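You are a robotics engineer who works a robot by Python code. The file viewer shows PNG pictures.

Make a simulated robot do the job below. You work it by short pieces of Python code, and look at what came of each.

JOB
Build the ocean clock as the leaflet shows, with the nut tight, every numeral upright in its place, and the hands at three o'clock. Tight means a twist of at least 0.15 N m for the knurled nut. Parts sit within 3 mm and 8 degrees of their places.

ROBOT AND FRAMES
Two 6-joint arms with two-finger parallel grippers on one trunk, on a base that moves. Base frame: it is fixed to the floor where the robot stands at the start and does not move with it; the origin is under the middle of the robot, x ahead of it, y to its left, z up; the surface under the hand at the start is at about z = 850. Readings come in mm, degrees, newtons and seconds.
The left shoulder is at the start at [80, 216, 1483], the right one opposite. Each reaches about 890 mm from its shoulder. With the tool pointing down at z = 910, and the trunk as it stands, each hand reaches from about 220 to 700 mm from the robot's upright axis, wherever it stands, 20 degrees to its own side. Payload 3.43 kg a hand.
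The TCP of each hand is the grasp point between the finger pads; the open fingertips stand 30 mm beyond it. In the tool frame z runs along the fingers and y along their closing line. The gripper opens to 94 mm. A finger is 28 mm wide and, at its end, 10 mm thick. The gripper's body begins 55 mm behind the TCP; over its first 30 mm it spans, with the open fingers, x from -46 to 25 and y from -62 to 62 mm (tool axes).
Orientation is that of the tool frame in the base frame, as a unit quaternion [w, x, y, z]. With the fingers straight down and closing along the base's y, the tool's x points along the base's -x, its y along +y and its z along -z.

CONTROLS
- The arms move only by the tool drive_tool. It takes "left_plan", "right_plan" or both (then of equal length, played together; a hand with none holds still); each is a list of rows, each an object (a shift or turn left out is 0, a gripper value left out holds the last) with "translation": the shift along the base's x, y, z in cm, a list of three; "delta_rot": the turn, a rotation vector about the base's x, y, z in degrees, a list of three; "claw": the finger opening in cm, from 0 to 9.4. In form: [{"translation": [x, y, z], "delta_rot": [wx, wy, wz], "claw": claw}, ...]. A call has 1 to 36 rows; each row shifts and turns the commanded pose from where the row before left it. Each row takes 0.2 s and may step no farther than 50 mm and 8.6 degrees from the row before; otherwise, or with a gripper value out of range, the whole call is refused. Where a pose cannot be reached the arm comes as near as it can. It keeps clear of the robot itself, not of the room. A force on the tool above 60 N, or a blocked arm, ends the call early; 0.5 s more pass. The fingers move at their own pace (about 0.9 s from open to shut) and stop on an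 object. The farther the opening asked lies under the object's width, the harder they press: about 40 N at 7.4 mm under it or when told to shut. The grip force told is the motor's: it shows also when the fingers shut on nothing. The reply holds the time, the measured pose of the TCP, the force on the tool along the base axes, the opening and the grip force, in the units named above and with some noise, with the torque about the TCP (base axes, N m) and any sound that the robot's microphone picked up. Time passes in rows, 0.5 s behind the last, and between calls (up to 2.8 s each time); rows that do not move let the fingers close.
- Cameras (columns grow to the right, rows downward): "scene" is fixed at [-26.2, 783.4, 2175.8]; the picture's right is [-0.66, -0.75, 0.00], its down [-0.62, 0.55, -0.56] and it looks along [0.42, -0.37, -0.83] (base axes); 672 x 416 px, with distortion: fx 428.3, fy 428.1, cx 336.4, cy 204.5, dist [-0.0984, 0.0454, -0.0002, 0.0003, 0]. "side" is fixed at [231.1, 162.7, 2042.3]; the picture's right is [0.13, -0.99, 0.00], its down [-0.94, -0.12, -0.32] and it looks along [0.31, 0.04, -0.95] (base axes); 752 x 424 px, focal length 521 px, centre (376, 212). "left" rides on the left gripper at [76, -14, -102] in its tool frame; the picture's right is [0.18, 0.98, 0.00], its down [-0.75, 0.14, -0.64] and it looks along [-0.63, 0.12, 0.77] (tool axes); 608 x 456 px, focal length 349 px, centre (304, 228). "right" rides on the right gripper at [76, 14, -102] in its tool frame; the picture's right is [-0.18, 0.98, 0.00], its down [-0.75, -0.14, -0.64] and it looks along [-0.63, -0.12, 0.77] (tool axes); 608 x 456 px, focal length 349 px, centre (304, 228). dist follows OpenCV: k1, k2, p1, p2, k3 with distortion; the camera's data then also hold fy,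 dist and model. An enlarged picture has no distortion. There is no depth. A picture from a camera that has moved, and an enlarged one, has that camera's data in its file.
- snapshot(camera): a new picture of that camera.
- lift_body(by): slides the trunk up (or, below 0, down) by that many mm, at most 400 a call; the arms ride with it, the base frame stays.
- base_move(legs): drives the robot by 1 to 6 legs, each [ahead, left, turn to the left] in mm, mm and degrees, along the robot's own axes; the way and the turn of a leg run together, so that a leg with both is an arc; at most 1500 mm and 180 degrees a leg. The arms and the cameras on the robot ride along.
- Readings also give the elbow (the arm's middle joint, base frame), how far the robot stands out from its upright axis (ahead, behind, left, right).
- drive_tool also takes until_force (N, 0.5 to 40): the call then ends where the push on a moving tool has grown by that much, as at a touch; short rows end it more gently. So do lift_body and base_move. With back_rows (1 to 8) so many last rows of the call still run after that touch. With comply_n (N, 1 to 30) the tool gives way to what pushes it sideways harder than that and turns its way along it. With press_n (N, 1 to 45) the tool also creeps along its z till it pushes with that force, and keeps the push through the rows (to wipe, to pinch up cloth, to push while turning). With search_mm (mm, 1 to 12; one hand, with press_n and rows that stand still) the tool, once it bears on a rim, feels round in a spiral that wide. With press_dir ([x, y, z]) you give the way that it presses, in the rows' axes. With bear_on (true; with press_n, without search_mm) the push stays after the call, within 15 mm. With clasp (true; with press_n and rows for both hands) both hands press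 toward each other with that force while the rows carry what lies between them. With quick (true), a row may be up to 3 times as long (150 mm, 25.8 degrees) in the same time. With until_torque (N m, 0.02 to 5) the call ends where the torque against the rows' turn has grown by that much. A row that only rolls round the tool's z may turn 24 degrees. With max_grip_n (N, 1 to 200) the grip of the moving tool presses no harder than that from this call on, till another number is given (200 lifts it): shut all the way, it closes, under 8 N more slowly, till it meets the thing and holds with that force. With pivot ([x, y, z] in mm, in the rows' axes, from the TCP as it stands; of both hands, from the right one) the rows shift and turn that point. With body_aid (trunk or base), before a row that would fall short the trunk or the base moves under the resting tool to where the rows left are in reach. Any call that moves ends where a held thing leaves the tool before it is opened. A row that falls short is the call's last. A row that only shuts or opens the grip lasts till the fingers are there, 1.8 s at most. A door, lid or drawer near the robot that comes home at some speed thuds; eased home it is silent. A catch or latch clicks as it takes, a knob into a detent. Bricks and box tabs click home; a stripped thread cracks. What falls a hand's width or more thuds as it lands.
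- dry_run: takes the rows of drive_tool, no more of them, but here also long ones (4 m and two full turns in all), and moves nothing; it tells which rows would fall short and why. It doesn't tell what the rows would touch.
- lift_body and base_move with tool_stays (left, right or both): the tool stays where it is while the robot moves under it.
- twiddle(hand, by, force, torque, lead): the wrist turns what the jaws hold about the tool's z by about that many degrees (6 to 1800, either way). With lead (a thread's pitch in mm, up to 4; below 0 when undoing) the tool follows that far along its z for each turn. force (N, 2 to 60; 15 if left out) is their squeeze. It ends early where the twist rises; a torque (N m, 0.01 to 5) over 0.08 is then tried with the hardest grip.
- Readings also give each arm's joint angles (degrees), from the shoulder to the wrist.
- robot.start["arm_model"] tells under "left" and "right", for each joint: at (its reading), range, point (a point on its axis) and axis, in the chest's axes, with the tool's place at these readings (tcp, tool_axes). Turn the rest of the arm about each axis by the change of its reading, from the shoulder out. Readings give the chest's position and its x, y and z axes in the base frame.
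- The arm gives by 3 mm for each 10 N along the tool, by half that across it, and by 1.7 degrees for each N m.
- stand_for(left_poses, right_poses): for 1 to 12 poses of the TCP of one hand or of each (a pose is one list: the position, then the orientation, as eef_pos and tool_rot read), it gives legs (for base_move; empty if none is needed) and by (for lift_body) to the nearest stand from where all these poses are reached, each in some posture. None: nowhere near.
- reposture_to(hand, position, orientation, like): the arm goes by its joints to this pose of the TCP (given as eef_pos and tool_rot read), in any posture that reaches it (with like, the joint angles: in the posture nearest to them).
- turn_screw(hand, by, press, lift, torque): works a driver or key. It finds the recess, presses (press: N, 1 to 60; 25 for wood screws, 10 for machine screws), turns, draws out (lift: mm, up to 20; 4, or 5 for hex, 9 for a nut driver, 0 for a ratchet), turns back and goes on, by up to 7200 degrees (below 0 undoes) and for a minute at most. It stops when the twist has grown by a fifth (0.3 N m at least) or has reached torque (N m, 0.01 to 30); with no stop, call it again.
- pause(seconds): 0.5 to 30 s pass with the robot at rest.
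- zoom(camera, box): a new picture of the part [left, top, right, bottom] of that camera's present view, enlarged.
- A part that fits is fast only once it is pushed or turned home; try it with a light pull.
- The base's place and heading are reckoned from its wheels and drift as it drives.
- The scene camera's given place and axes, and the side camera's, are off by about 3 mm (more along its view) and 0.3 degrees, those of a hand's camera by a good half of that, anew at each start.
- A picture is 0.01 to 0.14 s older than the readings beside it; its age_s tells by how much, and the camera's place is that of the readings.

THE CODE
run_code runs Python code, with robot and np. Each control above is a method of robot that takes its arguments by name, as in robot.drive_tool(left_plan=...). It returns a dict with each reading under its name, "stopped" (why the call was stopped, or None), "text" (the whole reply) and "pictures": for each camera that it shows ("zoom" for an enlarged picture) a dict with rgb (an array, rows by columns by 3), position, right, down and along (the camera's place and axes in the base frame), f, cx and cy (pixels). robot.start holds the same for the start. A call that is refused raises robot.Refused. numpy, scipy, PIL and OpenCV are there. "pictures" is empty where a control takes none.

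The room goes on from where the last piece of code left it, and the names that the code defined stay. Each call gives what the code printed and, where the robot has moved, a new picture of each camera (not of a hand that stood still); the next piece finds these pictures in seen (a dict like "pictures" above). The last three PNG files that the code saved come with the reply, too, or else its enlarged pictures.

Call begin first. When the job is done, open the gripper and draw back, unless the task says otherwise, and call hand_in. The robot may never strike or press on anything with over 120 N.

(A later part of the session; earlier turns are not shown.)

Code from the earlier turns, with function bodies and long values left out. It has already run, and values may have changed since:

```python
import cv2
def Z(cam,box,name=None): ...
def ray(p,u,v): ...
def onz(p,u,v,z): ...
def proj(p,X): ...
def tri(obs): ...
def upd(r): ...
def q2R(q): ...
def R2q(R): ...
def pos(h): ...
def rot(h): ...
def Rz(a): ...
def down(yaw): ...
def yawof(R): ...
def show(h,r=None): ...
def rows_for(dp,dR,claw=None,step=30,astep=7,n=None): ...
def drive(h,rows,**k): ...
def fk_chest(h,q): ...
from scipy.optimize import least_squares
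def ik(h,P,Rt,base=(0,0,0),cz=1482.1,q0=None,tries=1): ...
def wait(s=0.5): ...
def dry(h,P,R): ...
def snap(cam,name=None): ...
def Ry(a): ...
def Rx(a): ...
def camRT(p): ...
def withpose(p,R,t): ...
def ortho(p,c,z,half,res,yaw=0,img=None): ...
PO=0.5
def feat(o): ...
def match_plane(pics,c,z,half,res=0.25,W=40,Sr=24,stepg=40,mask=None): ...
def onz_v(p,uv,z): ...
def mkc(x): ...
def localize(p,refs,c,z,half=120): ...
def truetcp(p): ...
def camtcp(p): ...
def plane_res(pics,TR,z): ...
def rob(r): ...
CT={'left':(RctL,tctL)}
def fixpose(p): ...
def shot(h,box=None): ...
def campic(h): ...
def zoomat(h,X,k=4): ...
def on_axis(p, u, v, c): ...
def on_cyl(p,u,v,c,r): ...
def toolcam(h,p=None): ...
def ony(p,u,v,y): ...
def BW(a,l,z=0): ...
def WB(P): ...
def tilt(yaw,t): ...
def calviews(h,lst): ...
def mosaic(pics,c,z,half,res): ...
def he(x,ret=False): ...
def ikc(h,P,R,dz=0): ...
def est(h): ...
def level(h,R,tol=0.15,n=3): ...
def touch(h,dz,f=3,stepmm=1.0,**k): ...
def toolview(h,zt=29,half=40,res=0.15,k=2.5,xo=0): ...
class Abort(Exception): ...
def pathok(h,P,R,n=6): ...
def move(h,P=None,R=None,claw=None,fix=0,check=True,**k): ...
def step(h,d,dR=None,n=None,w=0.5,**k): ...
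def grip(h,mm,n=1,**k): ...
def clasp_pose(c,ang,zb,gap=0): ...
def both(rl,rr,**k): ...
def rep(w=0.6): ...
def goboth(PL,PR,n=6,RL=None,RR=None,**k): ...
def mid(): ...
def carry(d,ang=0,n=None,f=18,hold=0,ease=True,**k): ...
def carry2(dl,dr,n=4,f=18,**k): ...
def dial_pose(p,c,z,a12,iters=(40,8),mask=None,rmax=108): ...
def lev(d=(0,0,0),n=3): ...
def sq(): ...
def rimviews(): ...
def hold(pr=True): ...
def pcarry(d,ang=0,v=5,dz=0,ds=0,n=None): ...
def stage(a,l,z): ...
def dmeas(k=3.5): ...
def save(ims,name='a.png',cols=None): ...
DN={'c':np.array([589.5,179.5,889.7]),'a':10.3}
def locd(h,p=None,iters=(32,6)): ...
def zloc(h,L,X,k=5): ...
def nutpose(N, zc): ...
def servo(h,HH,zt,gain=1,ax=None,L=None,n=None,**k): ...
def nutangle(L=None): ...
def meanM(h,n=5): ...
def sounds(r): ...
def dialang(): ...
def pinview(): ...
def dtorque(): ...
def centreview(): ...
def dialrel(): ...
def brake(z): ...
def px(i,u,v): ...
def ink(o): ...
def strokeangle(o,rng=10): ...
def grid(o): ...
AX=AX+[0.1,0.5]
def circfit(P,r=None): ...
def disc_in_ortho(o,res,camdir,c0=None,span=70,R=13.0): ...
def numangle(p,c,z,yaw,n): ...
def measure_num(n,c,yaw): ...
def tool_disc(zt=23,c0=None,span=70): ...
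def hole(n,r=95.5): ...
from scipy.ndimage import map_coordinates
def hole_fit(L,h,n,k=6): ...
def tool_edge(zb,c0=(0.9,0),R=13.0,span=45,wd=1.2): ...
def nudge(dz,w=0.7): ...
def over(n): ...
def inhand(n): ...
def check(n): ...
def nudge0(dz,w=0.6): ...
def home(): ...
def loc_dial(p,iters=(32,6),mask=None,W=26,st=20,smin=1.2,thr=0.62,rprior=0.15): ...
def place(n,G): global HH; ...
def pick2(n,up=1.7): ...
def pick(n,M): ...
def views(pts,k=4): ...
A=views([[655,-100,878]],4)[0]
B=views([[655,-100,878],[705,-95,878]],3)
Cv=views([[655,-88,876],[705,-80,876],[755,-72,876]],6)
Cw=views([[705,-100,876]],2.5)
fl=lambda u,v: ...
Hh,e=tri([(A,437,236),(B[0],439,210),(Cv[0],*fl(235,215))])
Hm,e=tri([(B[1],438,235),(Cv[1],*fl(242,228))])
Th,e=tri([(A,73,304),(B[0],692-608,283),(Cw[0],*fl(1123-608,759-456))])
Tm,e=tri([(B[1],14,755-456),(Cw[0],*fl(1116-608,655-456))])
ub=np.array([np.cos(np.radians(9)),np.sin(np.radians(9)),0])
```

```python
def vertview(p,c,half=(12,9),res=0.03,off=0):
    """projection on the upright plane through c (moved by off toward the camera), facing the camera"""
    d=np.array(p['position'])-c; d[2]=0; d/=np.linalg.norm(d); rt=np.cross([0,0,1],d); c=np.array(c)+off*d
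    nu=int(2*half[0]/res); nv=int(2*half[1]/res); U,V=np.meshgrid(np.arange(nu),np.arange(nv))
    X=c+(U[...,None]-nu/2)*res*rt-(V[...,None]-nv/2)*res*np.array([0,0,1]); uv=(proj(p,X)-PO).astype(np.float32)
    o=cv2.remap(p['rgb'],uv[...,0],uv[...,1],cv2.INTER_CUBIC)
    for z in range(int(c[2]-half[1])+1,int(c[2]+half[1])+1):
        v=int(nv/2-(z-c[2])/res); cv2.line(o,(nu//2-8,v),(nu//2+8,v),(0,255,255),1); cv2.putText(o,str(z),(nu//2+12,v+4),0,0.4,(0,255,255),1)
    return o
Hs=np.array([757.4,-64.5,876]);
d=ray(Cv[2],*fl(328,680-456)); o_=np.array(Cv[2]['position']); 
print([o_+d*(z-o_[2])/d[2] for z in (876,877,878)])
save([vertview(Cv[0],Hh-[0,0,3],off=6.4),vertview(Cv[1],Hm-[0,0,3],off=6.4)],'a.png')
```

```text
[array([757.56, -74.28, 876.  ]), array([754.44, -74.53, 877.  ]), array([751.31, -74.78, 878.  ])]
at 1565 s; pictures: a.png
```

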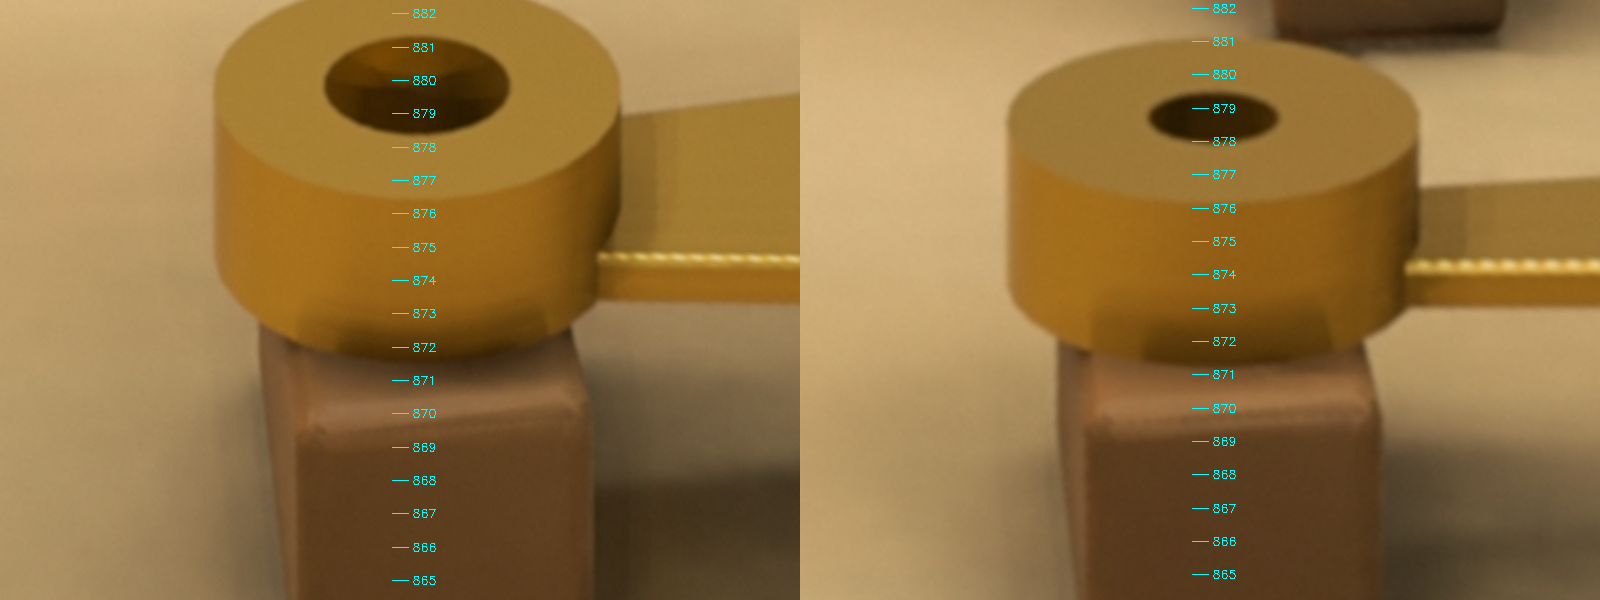

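```python
move('right',[650,-90,955],tilt(9,15),claw=26,verbose=False)
move('right',[Hh[0],Hh[1],945],down(-35),verbose=False)
move('right',[Hh[0],Hh[1],925],down(-79)); level('right',down(-79)); wait(0.5)
def circ_fit(o,res,c,R,wd=0.8,angs=None,fitR=False):
    f=cv2.GaussianBlur(o.astype(np.float32),(0,0),1.2); c=np.array(c,float); angs=np.arange(0,360,4) if angs is None else angs; Rr=R/res
    for ww in (wd,0.3):
        P=[]
        for a in np.radians(angs):
            rr=np.arange(Rr-ww/res,Rr+ww/res,0.25); u=np.array([np.cos(a),np.sin(a)])
            v=np.stack([map_coordinates(f[...,i],[c[1]+rr*u[1],c[0]+rr*u[0]],order=1) for i in range(3)],1); d=np.linalg.norm(np.gradient(v,axis=0),axis=1)
            P.append(c+rr[np.argmax(d)]*u)
        P=np.array(P)
        if fitR: s=least_squares(lambda x:np.hypot(*(P-x[:2]).T)-x[2],[*c,Rr],loss='cauchy',f_scale=0.7); c=s.x[:2]; Rr=s.x[2]
        else: s=least_squares(lambda x:np.hypot(*(P-x).T)-Rr,c,loss='cauchy',f_scale=0.7); c=s.x
    return c,Rr*res,np.median(np.abs(s.fun))*res,P
def draw(o,c,R,P=None):
    o=o.copy(); cv2.circle(o,(int(round(c[0])),int(round(c[1]))),int(round(R)),(0,255,0),1)
    if P is not None:
        for q in P: cv2.circle(o,(int(round(q[0])),int(round(q[1]))),1,(255,0,0),-1)
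    return o
p=zoomat('right',Hh,6); o,w=ortho(p,Hh,Hh[2],12,0.04,yaw=-79)
c,R_,e,P=circ_fit(o,0.04,[300,300],2.85,wd=1.6,fitR=True); print(w(*c),R_,e,p['ep'])
p2=zoomat('right',(Hh+Th)/2,3); o2,w2=ortho(p2,(Hh+Th)/2,873,(20,40),0.1,yaw=-79)
save([draw(o,c,R_/0.04,P),o2],'a.png')
```

```text
right t 1573.2 pos [661.5, -83.4, 924.7] yaw -78.97 z [-0.001, 0.006, -1.0] F [-0.4, 0.7, -0.7] M [-0.04, -0.02, 0.02] w 26.2 ff 0.1 J [0.2, 14.7, 0.0, 86.6, 0.3, -101.4, 88.3] stop None
[657.4  -82.39 876.42] 2.8987217411267703 0.00918833460440311 [660.03 -83.22 925.86]
at 1577 s; pictures: scene, right, side, a.png
```

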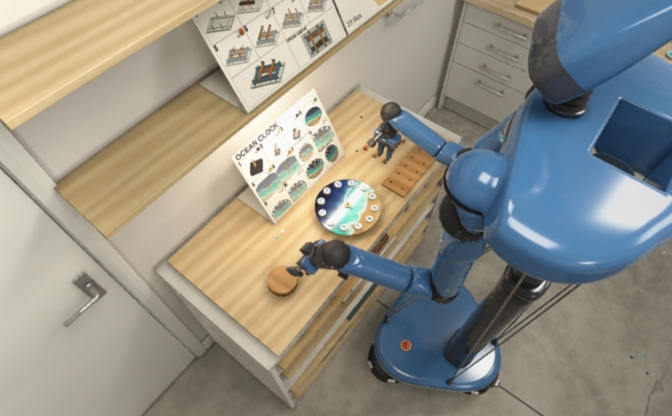

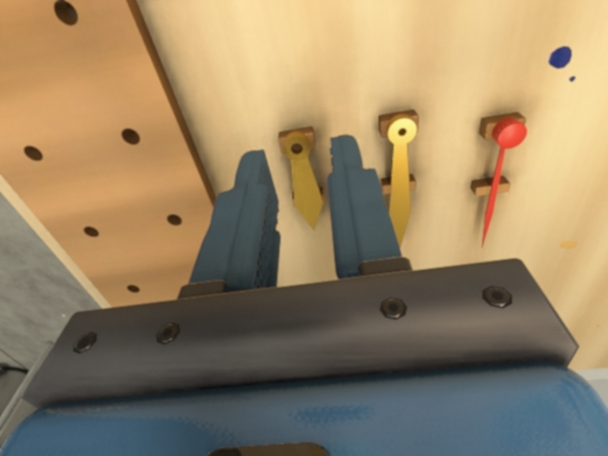

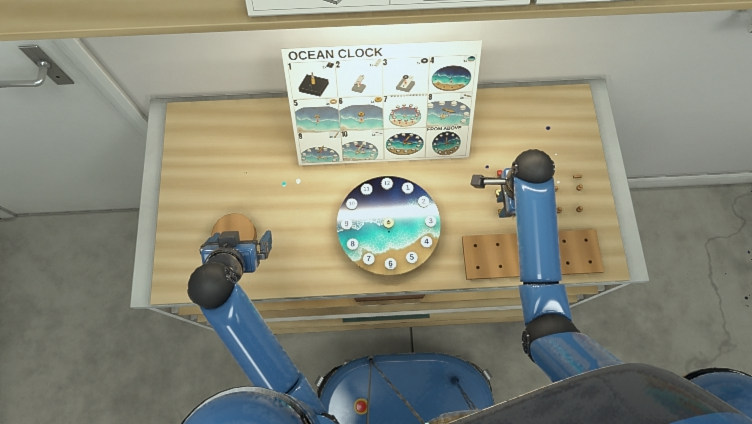

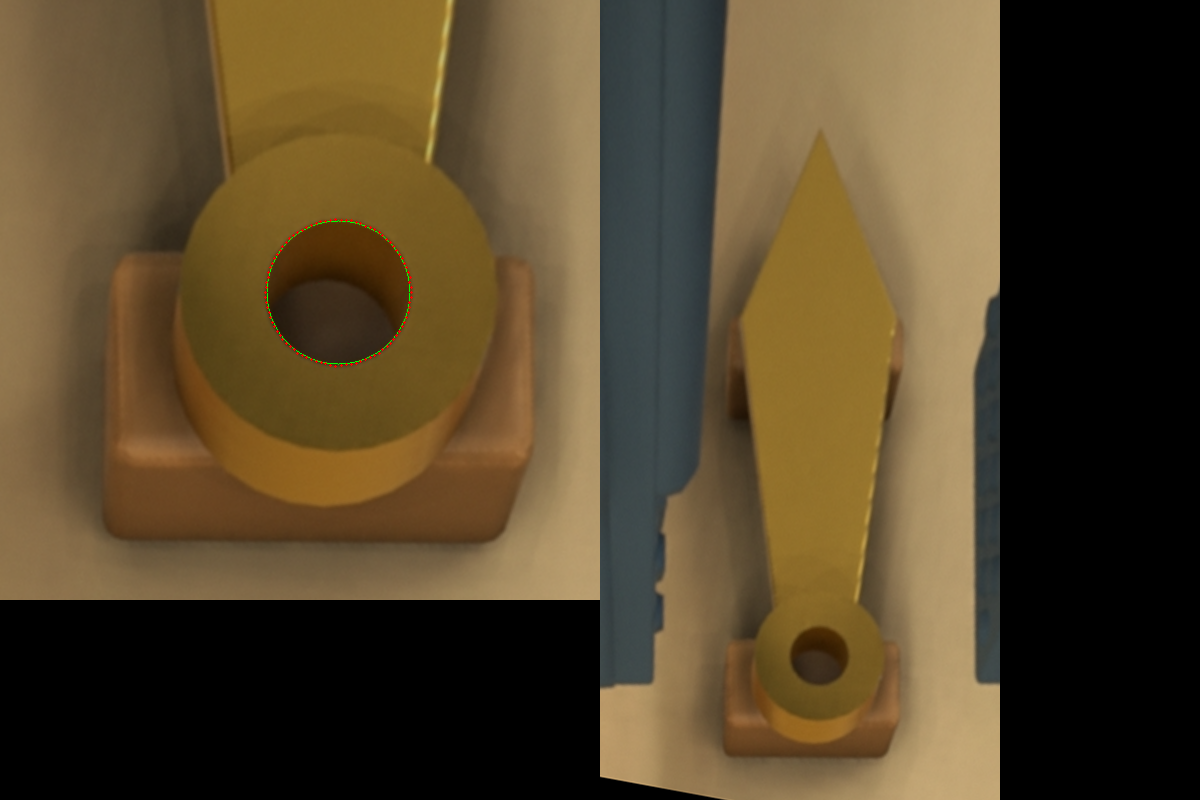

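```python
Hh2=w(*c)
d=np.r_[Hh2[:2],912]-p['ep']
step('right',d,down(-79.4)*p['eR'].inv(),n=4)
grip('right',4,max_grip_n=25)
s=touch('right',9,f=1.5,stepmm=0.7)
zs=[]
for i in range(4): r=wait(0.5); zs.append(r['right_eef_pos'][2])
print(zs)
p=zoomat('right',Hh2,4); save([p['rgb']],'a.png')
```

```text
right [657.7, -83.4, 913.4] meanF [-0.11, 0.11, 0.07] M [-0.01, 0.02, 0.01] w 26.2
grip right 3.7 0.1 [-0.14, 0.01, -0.08] [0.01, -0.01, 0.0]
touch: stopped in row 10 (right hand): the force on the tool changed by as much as was asked; the commanded pose now lies on the row's line, as far along as the tool got | pos [658.5, -81.1, 906.1] meanF [-0.65, -0.06, 0.79] M [0.0, 0.01, 0.0]
[906.1, 906.1, 906.1, 906.1]
at 1585 s; pictures: scene, right, side, a.png
```

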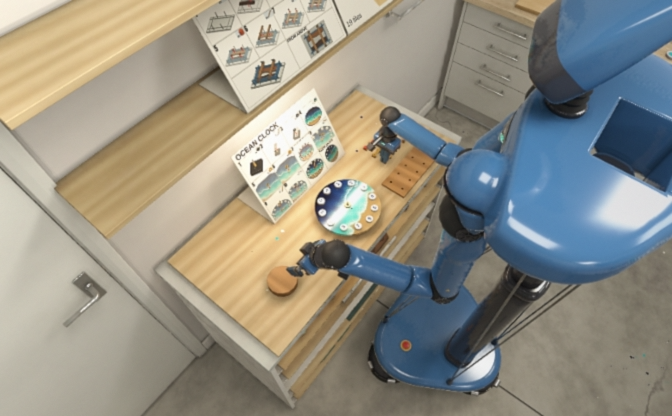

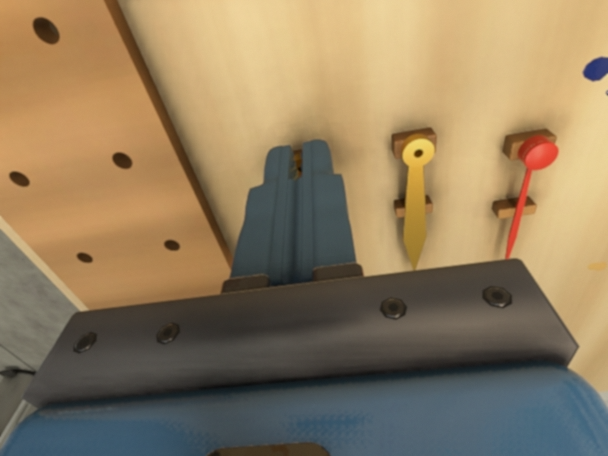

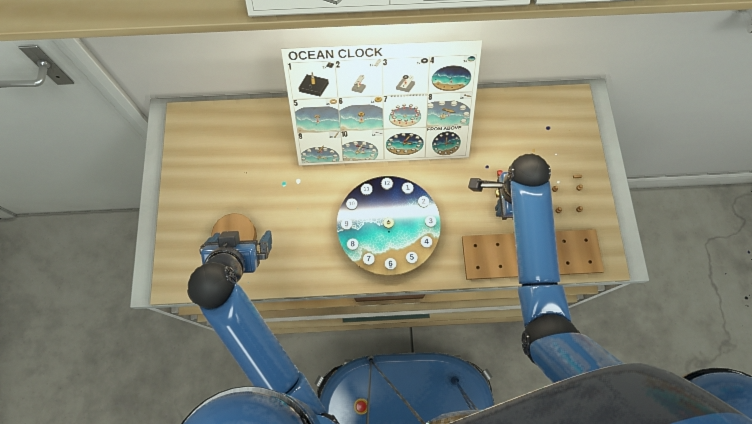

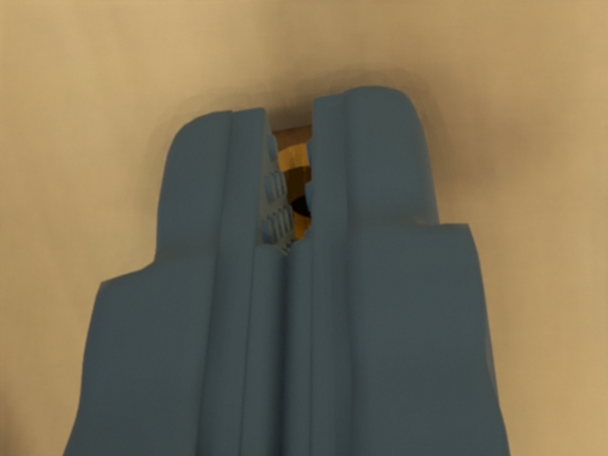

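```python
def toolcirc(xy,zt,R,wd=1.0,angs=None,fitR=True,half=10,k=6,res=0.04,h='right'):
    """fit a circle lying at tool z=zt near tool (x,y)"""
    p=zoomat(h,pos(h)+rot(h).apply([xy[0],xy[1],zt]),k); t=toolcam(h,p)
    n=int(2*half/res); U,V=np.meshgrid(np.arange(n),np.arange(n))
    w=lambda u,v:np.stack(np.broadcast_arrays((np.asarray(v,float)-n/2)*res+xy[0],-(np.asarray(u,float)-n/2)*res+xy[1],zt*1.0),-1)
    uv=(proj(t,w(U,V))-PO).astype(np.float32); o=cv2.remap(p['rgb'],uv[...,0],uv[...,1],cv2.INTER_CUBIC)
    c,Rr,e,P=circ_fit(o,res,[n/2,n/2],R,wd,angs,fitR)
    return w(*c),Rr,e,draw(o,c,Rr/res,P)
CP=np.array(CT['right'][1]); print(CP)
p=shot('right'); t=toolcam('right',p)
a=onz(t,418,153,31); b=onz(t,122,160,35); print(a,b)
La,Ra,e1,o1=toolcirc(a[:2],31,2.0,0.9); Lb,Rb_,e2,o2=toolcirc(b[:2],35,3.9,1.0); print(La,Ra,e1,Lb,Rb_,e2)
def shift_from(marks,guess):
    """tool's move (tool axes) since the marks were taken"""
    d=np.array(guess,float); obs=[]
    for X,R in marks:
        q=X-d; C,_,e,_o=toolcirc(q[:2],q[2],R,1.2); obs.append(C)
    f=lambda x:np.concatenate([((X-x-CP)/(X-x-CP)[2]-(C-CP)/(C-CP)[2])[:2]*133 for (X,R),C in zip(marks,obs)])
    s=least_squares(f,d); return s.x,np.abs(s.fun).max()
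marks=[(La,Ra),(Lb,Rb_)]
step('right',[0,0,2],n=1); grip('right',24)
print(shift_from(marks,[0,0,-2]))
C,R_,e,o3=toolcirc([0,0],33,2.9,1.6); print('hub',C,R_,e)
save([o1,o2,o3],'a.png')
```

```text
[  76.15   15.36 -100.67]
[-0.7  48.88 31.  ] [ 17.37 -77.01  35.  ]
[-0.98 49.11 31.  ] 2.0216499956500007 0.006919737006046347 [ 16.94 -77.04  35.  ] 4.203475976377683 0.017458062055411575
right [658.7, -82.0, 907.9] meanF [-0.51, -0.31, 0.01] M [-0.04, 0.02, -0.02] w 3.4
grip right 23.4 0.0 [0.5, -0.27, 0.42] [0.02, -0.01, 0.01]
(array([-0.27,  0.03, -1.95]), np.float64(0.012501402246212767))
hub [-0.66 -0.3  33.  ] 2.9214767450428902 0.008144090857642538
at 1587 s; pictures: scene, right, side, a.png
```

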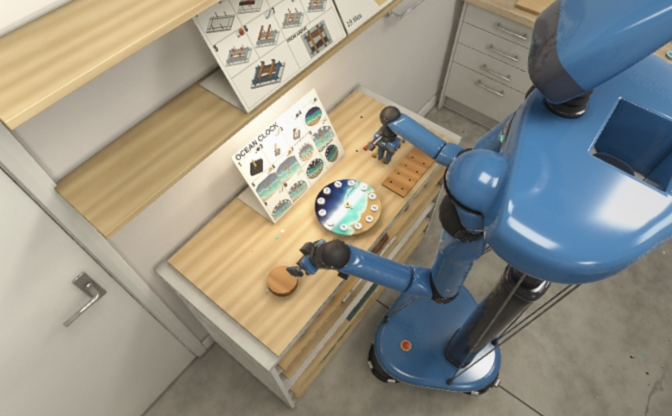

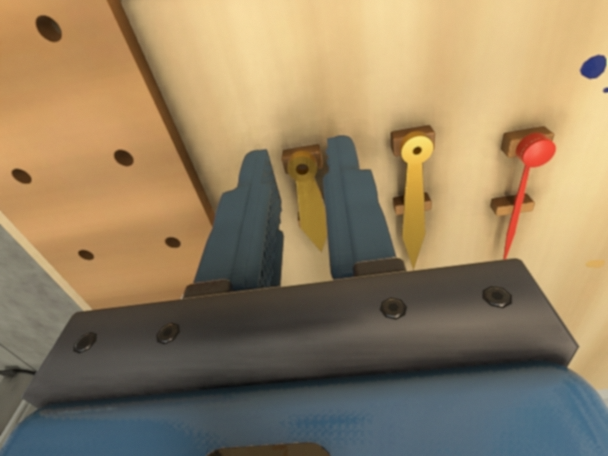

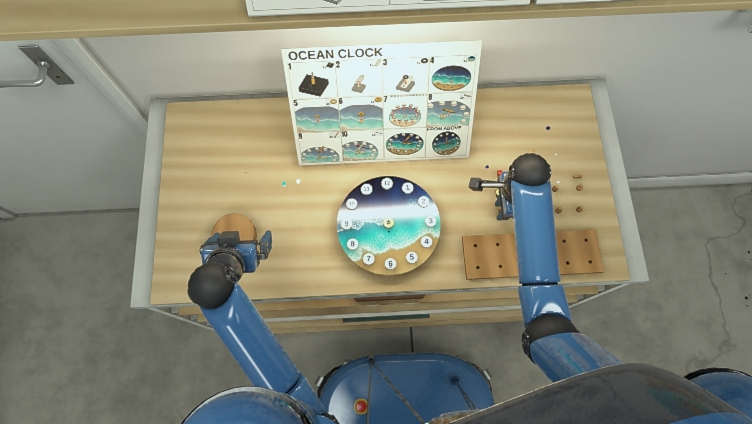

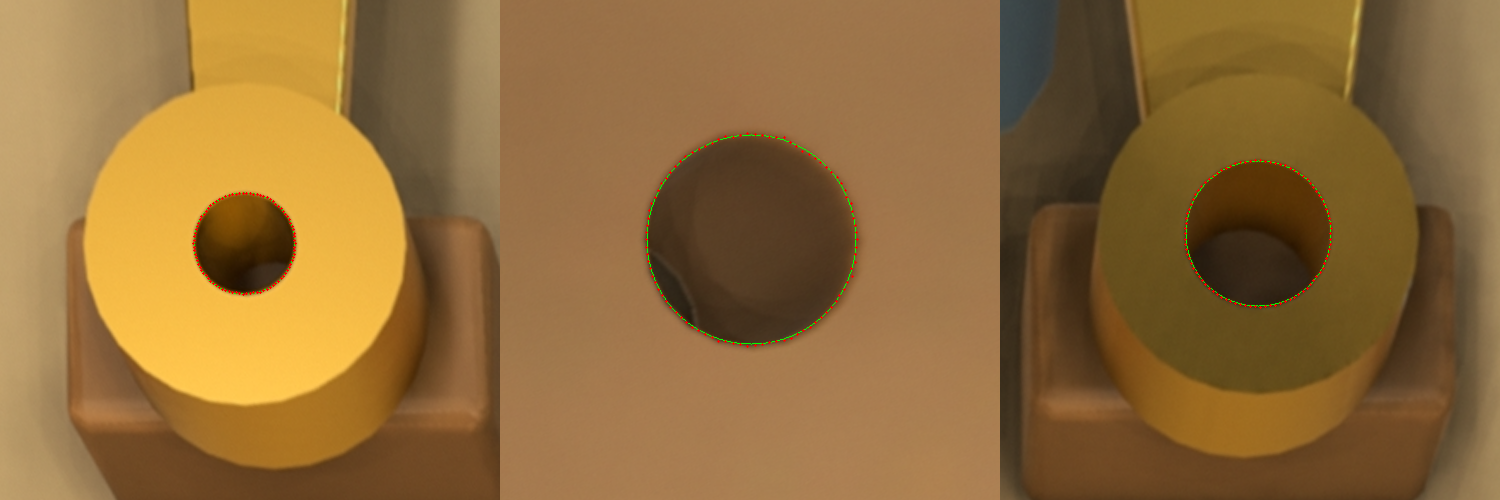

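```python
cur=np.array([-0.27,0.03,-1.95]); hub0=np.array([-0.66,-0.3,33-0.05])+cur; print(hub0)
goal=np.array([hub0[0]-0.5,hub0[1],4.1])
for i in range(3):
    d=goal-cur
    if i and abs(d[2])<0.35 and abs(d[1])<0.6 and abs(d[0])<1.2: break
    step('right',rot('right').apply(d),n=4 if i==0 else 1,**({'until_force':2.5} if i==0 else {}))
    cur,e=shift_from(marks,goal); print(cur,e,'hub in tool',hub0-cur)
C,R_,e,o3=toolcirc((hub0-cur)[:2],(hub0-cur)[2],2.9,1.0); print('hub',C,R_,e); save([o3],'a.png')
```

```text
[-0.93 -0.27 31.  ]
right [657.3, -84.1, 901.5] meanF [0.24, -0.75, -0.15] M [0.02, 0.03, 0.01] w 23.4
[-1.68 -1.19  3.53] 0.015276830518924034 hub in tool [ 0.75  0.92 27.47]
right [657.3, -83.5, 902.8] meanF [0.0, -0.03, -0.25] M [0.01, -0.02, -0.01] w 23.4
[-1.04 -0.23  3.78] 0.024969631220538024 hub in tool [ 0.11 -0.04 27.22]
hub [ 0.13 -0.04 27.22] 2.9214397309125535 0.008385076276684628
at 1590 s; pictures: scene, right, side, a.png
```

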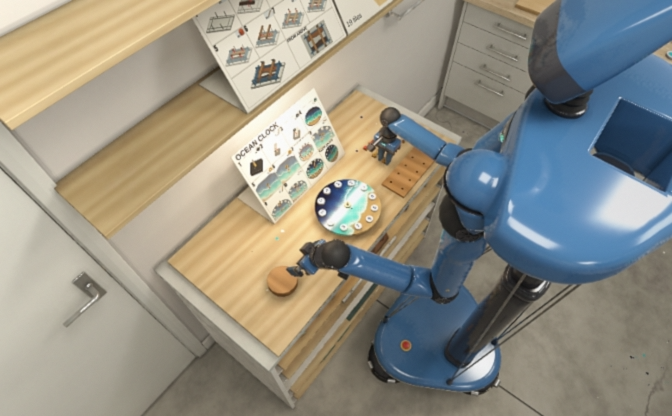

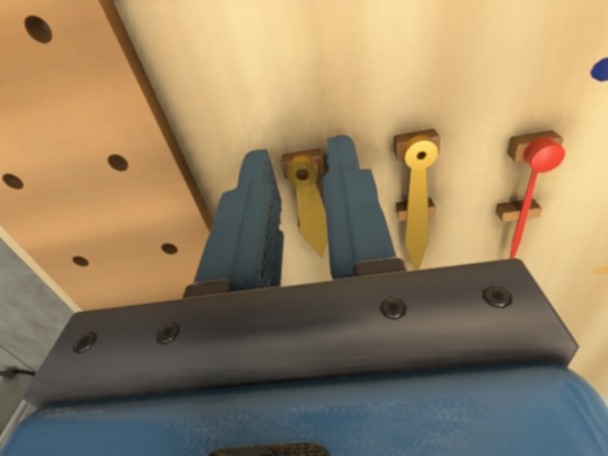

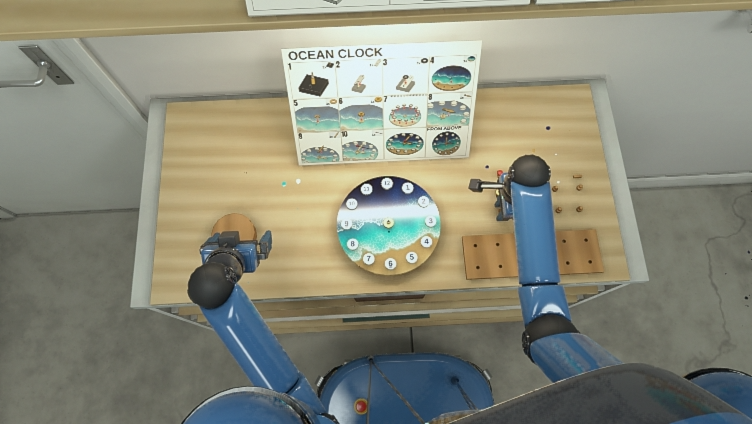

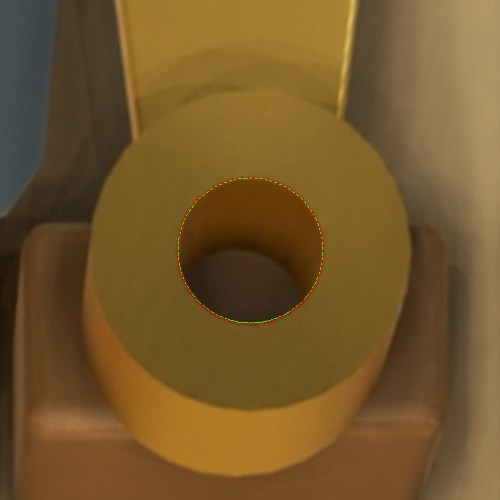

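```python
p0,o0,w0=toolview('right',30.8,half=36,res=0.1,k=3,xo=-24)
r=grip('right',0,max_grip_n=20)
p1,o1,w1=toolview('right',30.8,half=36,res=0.1,k=3,xo=-24)
assert 10<r['right_gripper_width']<13.5
step('right',[0,0,8],n=4)
p2,o2,w2=toolview('right',30.8,half=36,res=0.1,k=3,xo=-24)
C,R_,e,o3=toolcirc([0.1,0],27.2,2.9,1.0); print('hub',C,R_,e)
save([o0[:,200:520],o1[:,200:520],o2[:,200:520],o3],'a.png',cols=4)
```

```text
grip right 11.9 18.5 [0.28, -0.18, -0.05] [-0.01, 0.02, -0.03]
right [656.7, -82.2, 909.5] meanF [-0.02, 0.24, -0.35] M [-0.01, 0.0, 0.0] w 11.9
hub [-0.33 -0.06 27.2 ] 2.974374695696191 0.010305297292323417
at 1593 s; pictures: scene, right, side, a.png
```

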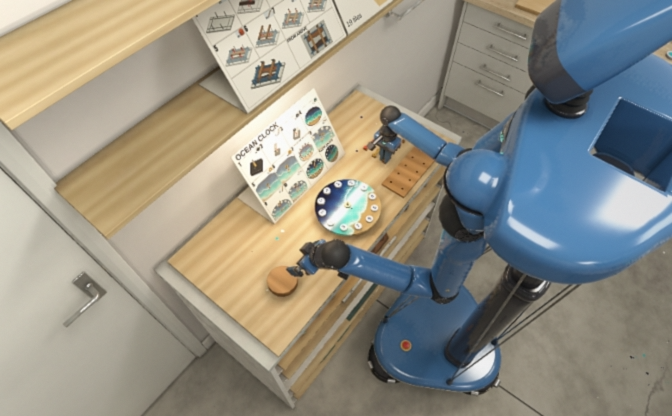

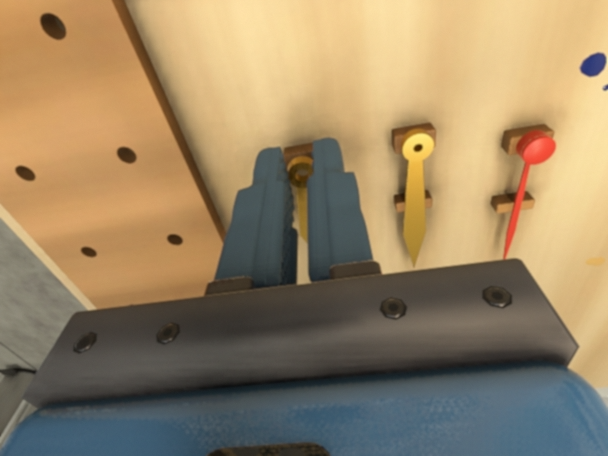

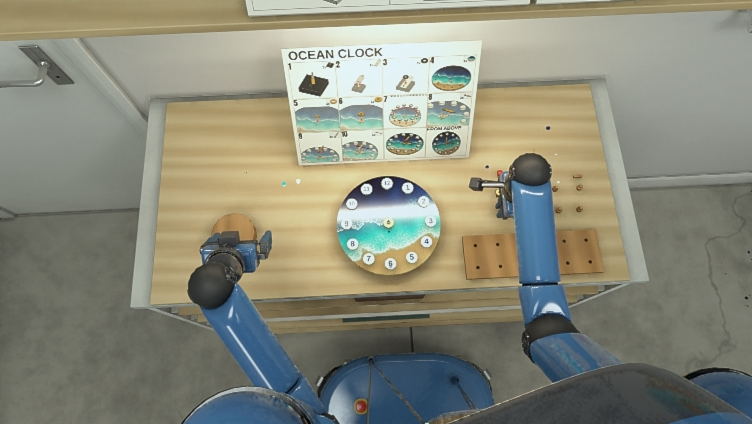

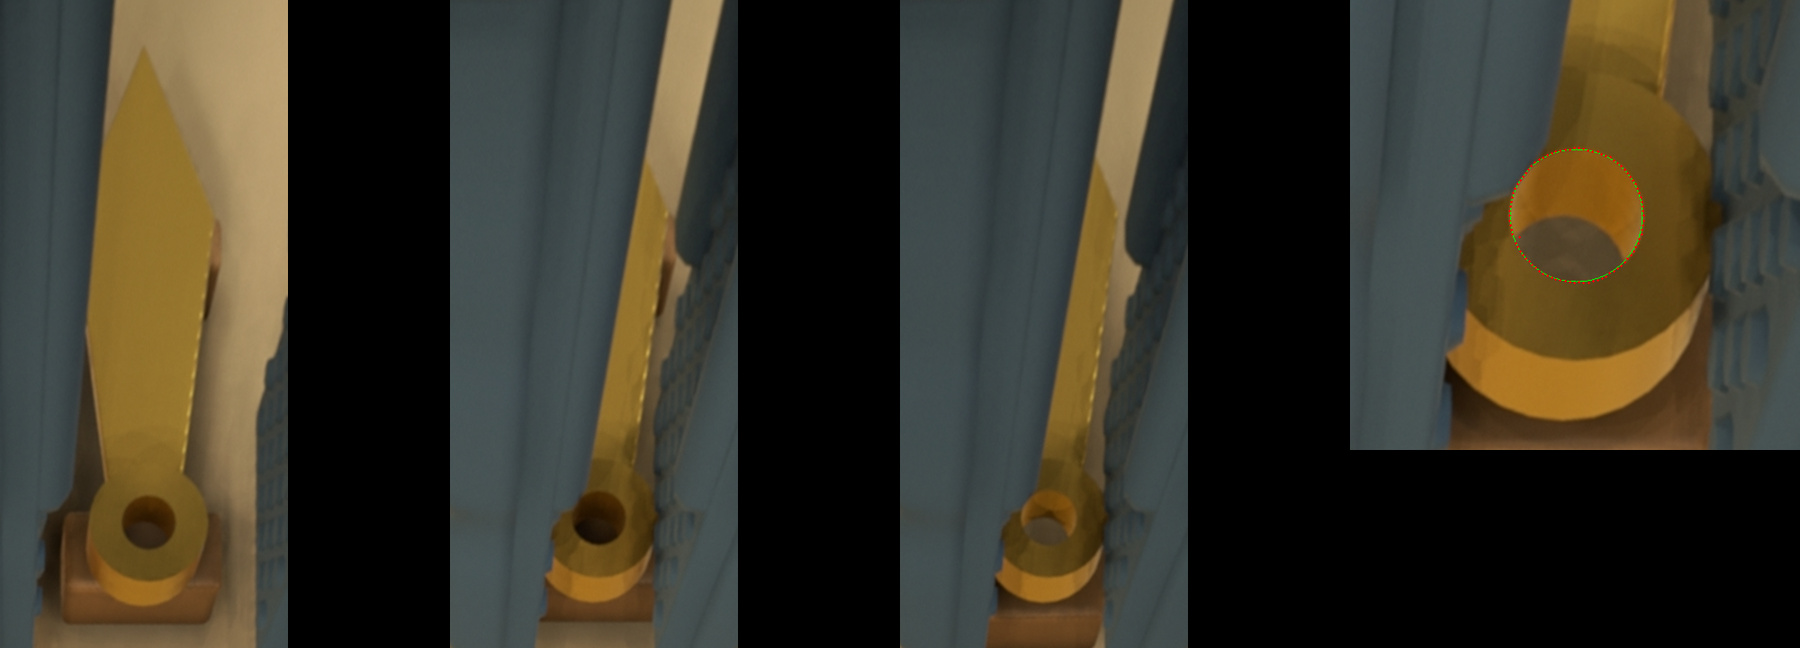

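```python
YH=DN['a']-90
step('right',[0,0,30],n=5)
move('right',[pos('right')[0],pos('right')[1],968],rot('right'),verbose=False)
move('right',np.r_[AX+[0,-12],968],down(YH+0.4))
wait(0.5); L=locd('right'); print(L['ep'],L['ep']-L['rp'],yawof(L['eR']),L['eR'].apply([0,0,1])*57.3,L['n'])
z=zloc('right',L,np.r_[AX,910],6)
C,R_,e,o3=toolcirc([0.15,0],26.4,2.9,1.0); print('hub',C,R_,e)
save([z['rgb'],o3],'a.png')
```

```text
right [659.4, -83.7, 939.4] meanF [-0.39, 0.0, 0.06] M [0.0, -0.01, 0.02] w 11.9
right t 1600.3 pos [590.8, 168.9, 967.4] yaw -80.18 z [-0.003, 0.003, -1.0] F [-0.3, -0.2, -0.2] M [0.0, 0.02, 0.01] w 11.9 ff 18.4 J [-31.7, 23.3, 0.0, 81.7, 0.1, -104.9, 121.6] stop None
[590.97 170.66 967.69] [-0.36  1.51  0.04] -80.64745896299516 [ -0.04   0.11 -57.3 ] 329
hub [ 0.19  0.06 26.4 ] 2.9542368361893536 0.009898494080572676
at 1601 s; pictures: scene, right, side, a.png
```

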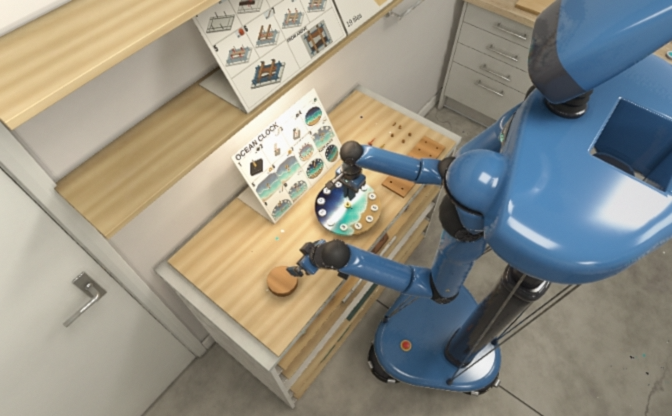

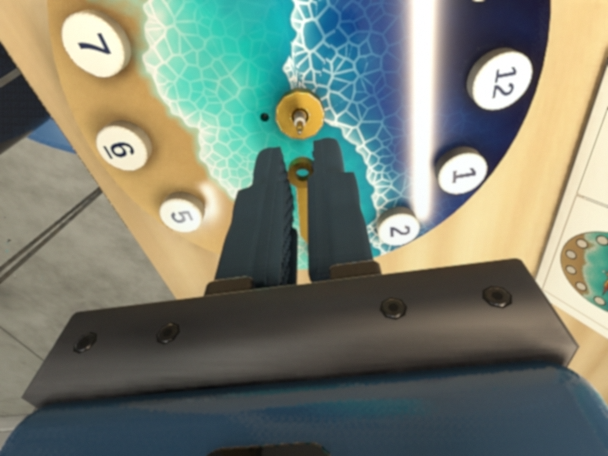

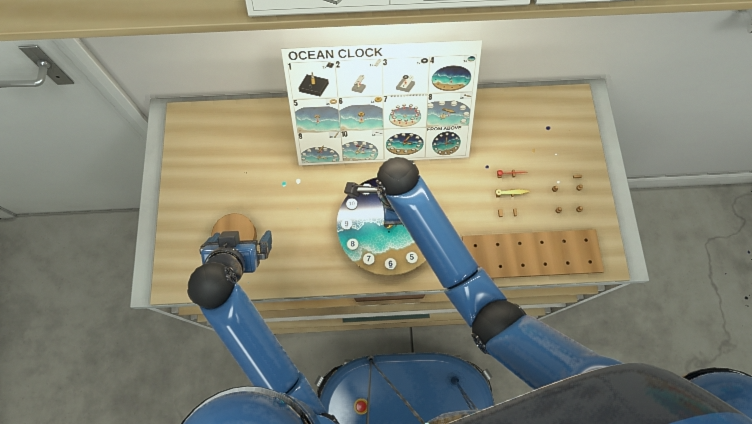

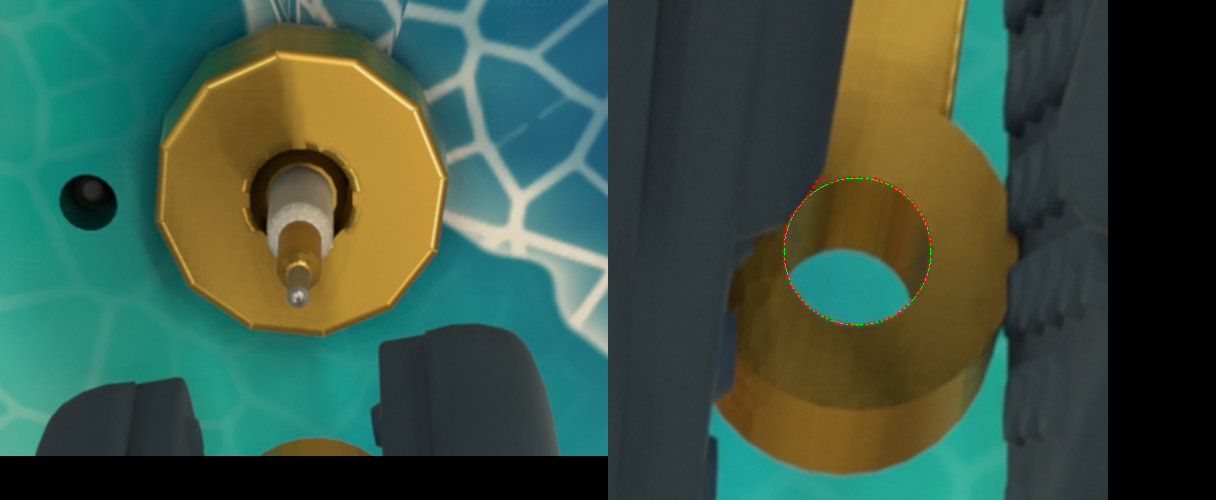

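```python
def tipfit(z,zt=918.0,c=None):
    c=AX if c is None else c
    o,w=ortho(z,c,zt,3,0.01,yaw=yawof(z['eR'])); return o,w
print(onz(z,298,296,918.0))
o,w=tipfit(z); Z1=z
step('right',np.r_[-Rz(YH).apply([1,0,0])[:2]*(-22),0]+[0,0,-8],n=6)
L=locd('right'); print(L['ep']); Z2=zloc('right',L,np.r_[AX,910],6); o2,w2=tipfit(Z2)
def cross(o):
    o=o.copy(); n=o.shape[0]; cv2.line(o,(n//2,0),(n//2,n),(255,0,0),1); cv2.line(o,(0,n//2),(n,n//2),(255,0,0),1); return o
save([cross(o),cross(o2),Z2['rgb']],'a.png')
```

```text
[589.68 179.47 918.  ]
right [593.9, 148.9, 960.4] meanF [-0.15, 0.15, -0.42] M [0.01, -0.01, 0.02] w 11.9
[594.14 149.63 960.65]
at 1603 s; pictures: scene, right, side, a.png
```

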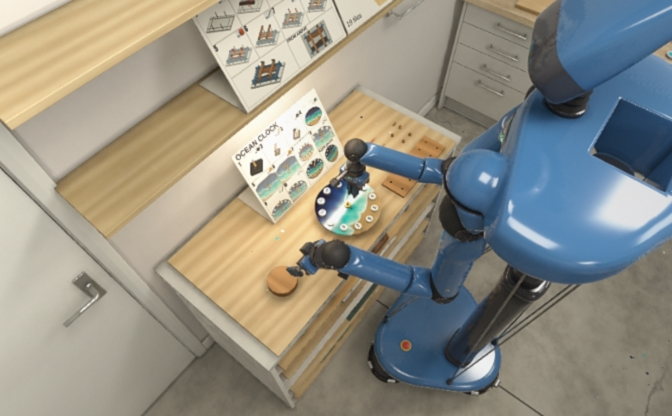

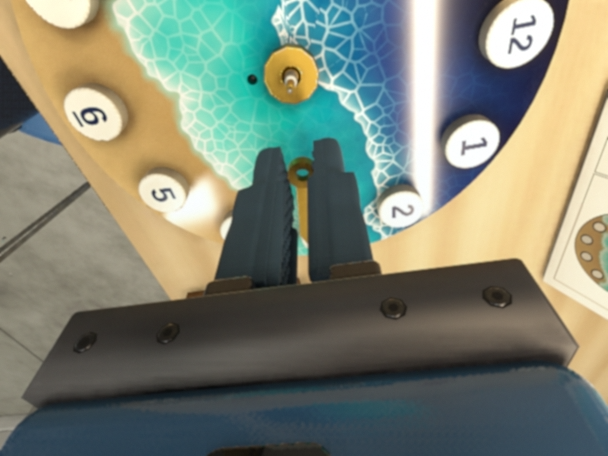

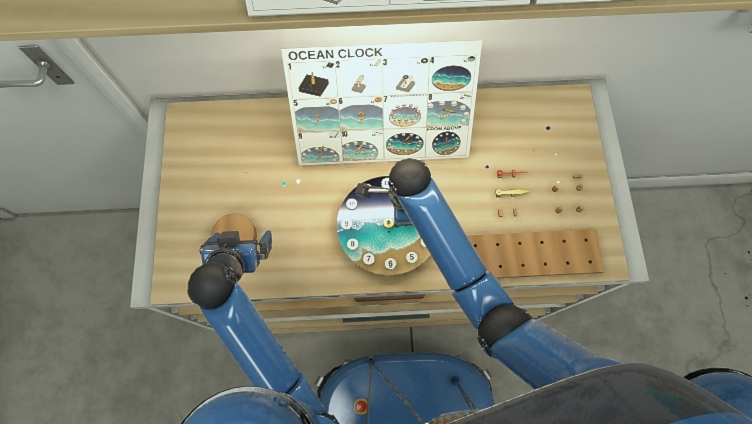

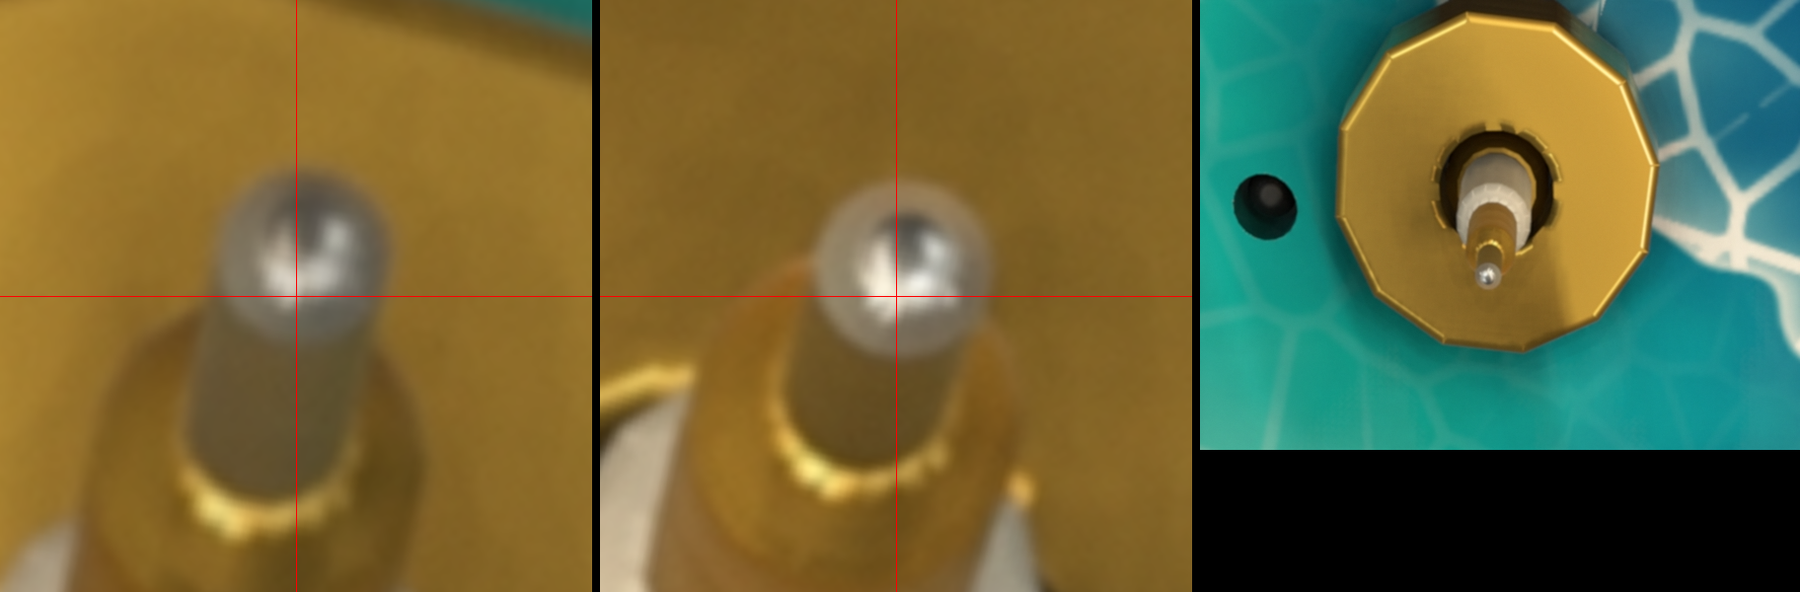

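```python
AX=np.array([589.62,179.85]); HH=np.array([0.19,0.06,31.4])
d=down(YH)*L['eR'].inv(); print(d.as_rotvec(degrees=True)); drive('right',rows_for([0,0,0],d,n=1)); wait(0.5)
L,r=servo('right',HH,926,n=6)
L,r=servo('right',HH,922,L=L,n=2)
L,r=servo('right',HH,916,L=L,n=6,until_force=2)
L,r=servo('right',HH,911,L=L,n=5,until_force=2)
C,R_,e,o3=toolcirc([0.15,0],26.4,2.9,0.6); print('hub',C,R_,e); save([o3],'a.png')
```

```text
[-0.05 -0.06 -0.41]
right [588.4, 177.5, 957.4] meanF [-0.04, -0.17, -0.26] M [-0.03, 0.0, 0.02] w 11.9
  at [588.7  178.33 926.01] off [0.92 1.52] tilt [ 0.18 -0.12] yaw -81.47 339
right [589.0, 179.5, 952.9] meanF [0.24, -0.39, -0.16] M [-0.01, 0.03, -0.01] w 11.9
  at [590.44 179.97 921.66] off [-0.82 -0.12] tilt [ 0.18 -0.11] yaw -81.48 335
right [589.6, 179.7, 947.8] meanF [-0.1, 0.02, -0.39] M [-0.01, -0.03, -0.01] w 11.9
  at [589.79 180.3  916.14] off [-0.17 -0.45] tilt [ 0.19 -0.11] yaw -81.47 348
stopped: stopped in row 4 (right hand): the force on the tool changed by as much as was asked; the commanded pose now lies on the row's line, as far along as the tool got
right [588.5, 179.9, 944.6] meanF [-0.06, -0.62, 1.03] M [-0.02, -0.04, 0.0] w 11.9
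  at [589.51 180.98 913.62] off [ 0.11 -1.13] tilt [ 0.19 -0.16] yaw -81.48 326
hub [ 0.17  0.03 26.4 ] 2.8990517478915456 0.01190636753862094
at 1611 s; pictures: scene, right, side, a.png
```

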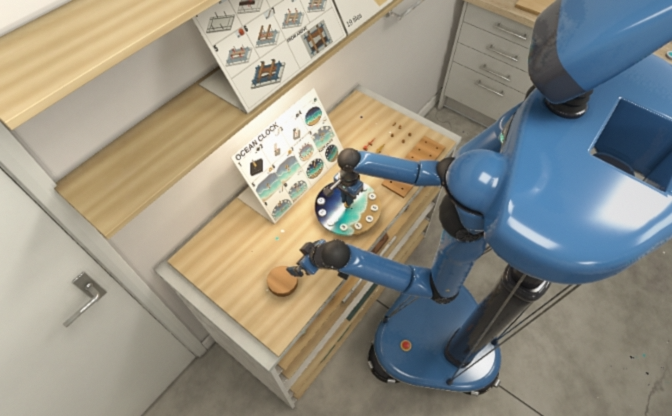

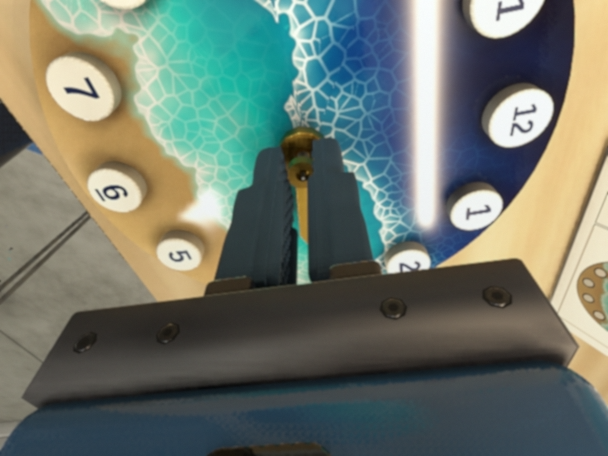

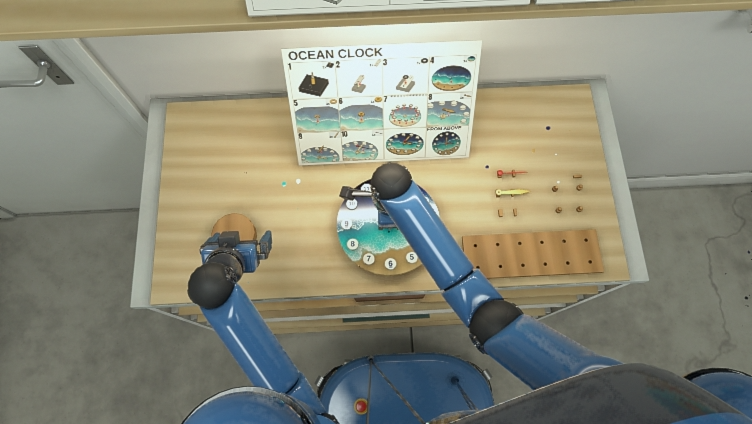

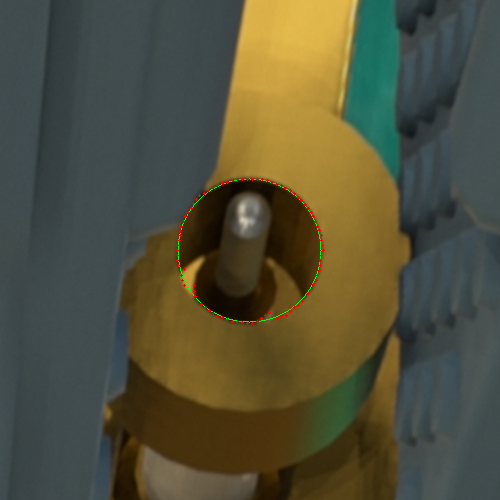

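```python
L,r=servo('right',HH,913.8,L=L,n=1,gain=0.9)
def hpos(L): return L['ep']+L['eR'].apply(HH)
for zt in (911.5,909.5,908.3):
    if r['right_mean force'][2]>2: break
    L,r=servo('right',HH,zt,L=L,n=1,gain=0.7)
C,R_,e,o3=toolcirc([0.15,0],26.4,2.9,0.6); print('hub',C,R_,e); save([o3],'a.png')
```

```text
right [589.7, 178.9, 944.6] meanF [0.2, 0.34, -0.34] M [-0.01, 0.04, -0.01] w 11.9
  at [590.56 179.72 913.58] off [-0.94  0.13] tilt [ 0.19 -0.09] yaw -81.48 327
right [589.6, 178.7, 942.0] meanF [0.08, -0.14, -0.15] M [0.02, -0.01, 0.01] w 11.9
  at [589.76 178.8  911.52] off [-0.14  1.05] tilt [ 0.18 -0.11] yaw -81.48 323
right [588.0, 180.0, 940.7] meanF [0.04, -0.3, -0.05] M [-0.01, -0.01, 0.01] w 11.9
  at [589.2  179.71 909.79] off [0.42 0.14] tilt [ 0.19 -0.1 ] yaw -81.48 323
right [587.7, 178.7, 938.7] meanF [0.19, 0.01, -0.78] M [0.01, 0.02, -0.03] w 11.9
  at [589.39 179.83 908.53] off [0.23 0.02] tilt [ 0.18 -0.1 ] yaw -81.48 324
hub [ 0.16  0.04 26.4 ] 2.899729466600547 0.014191363678604034
at 1616 s; pictures: scene, right, side, a.png
```

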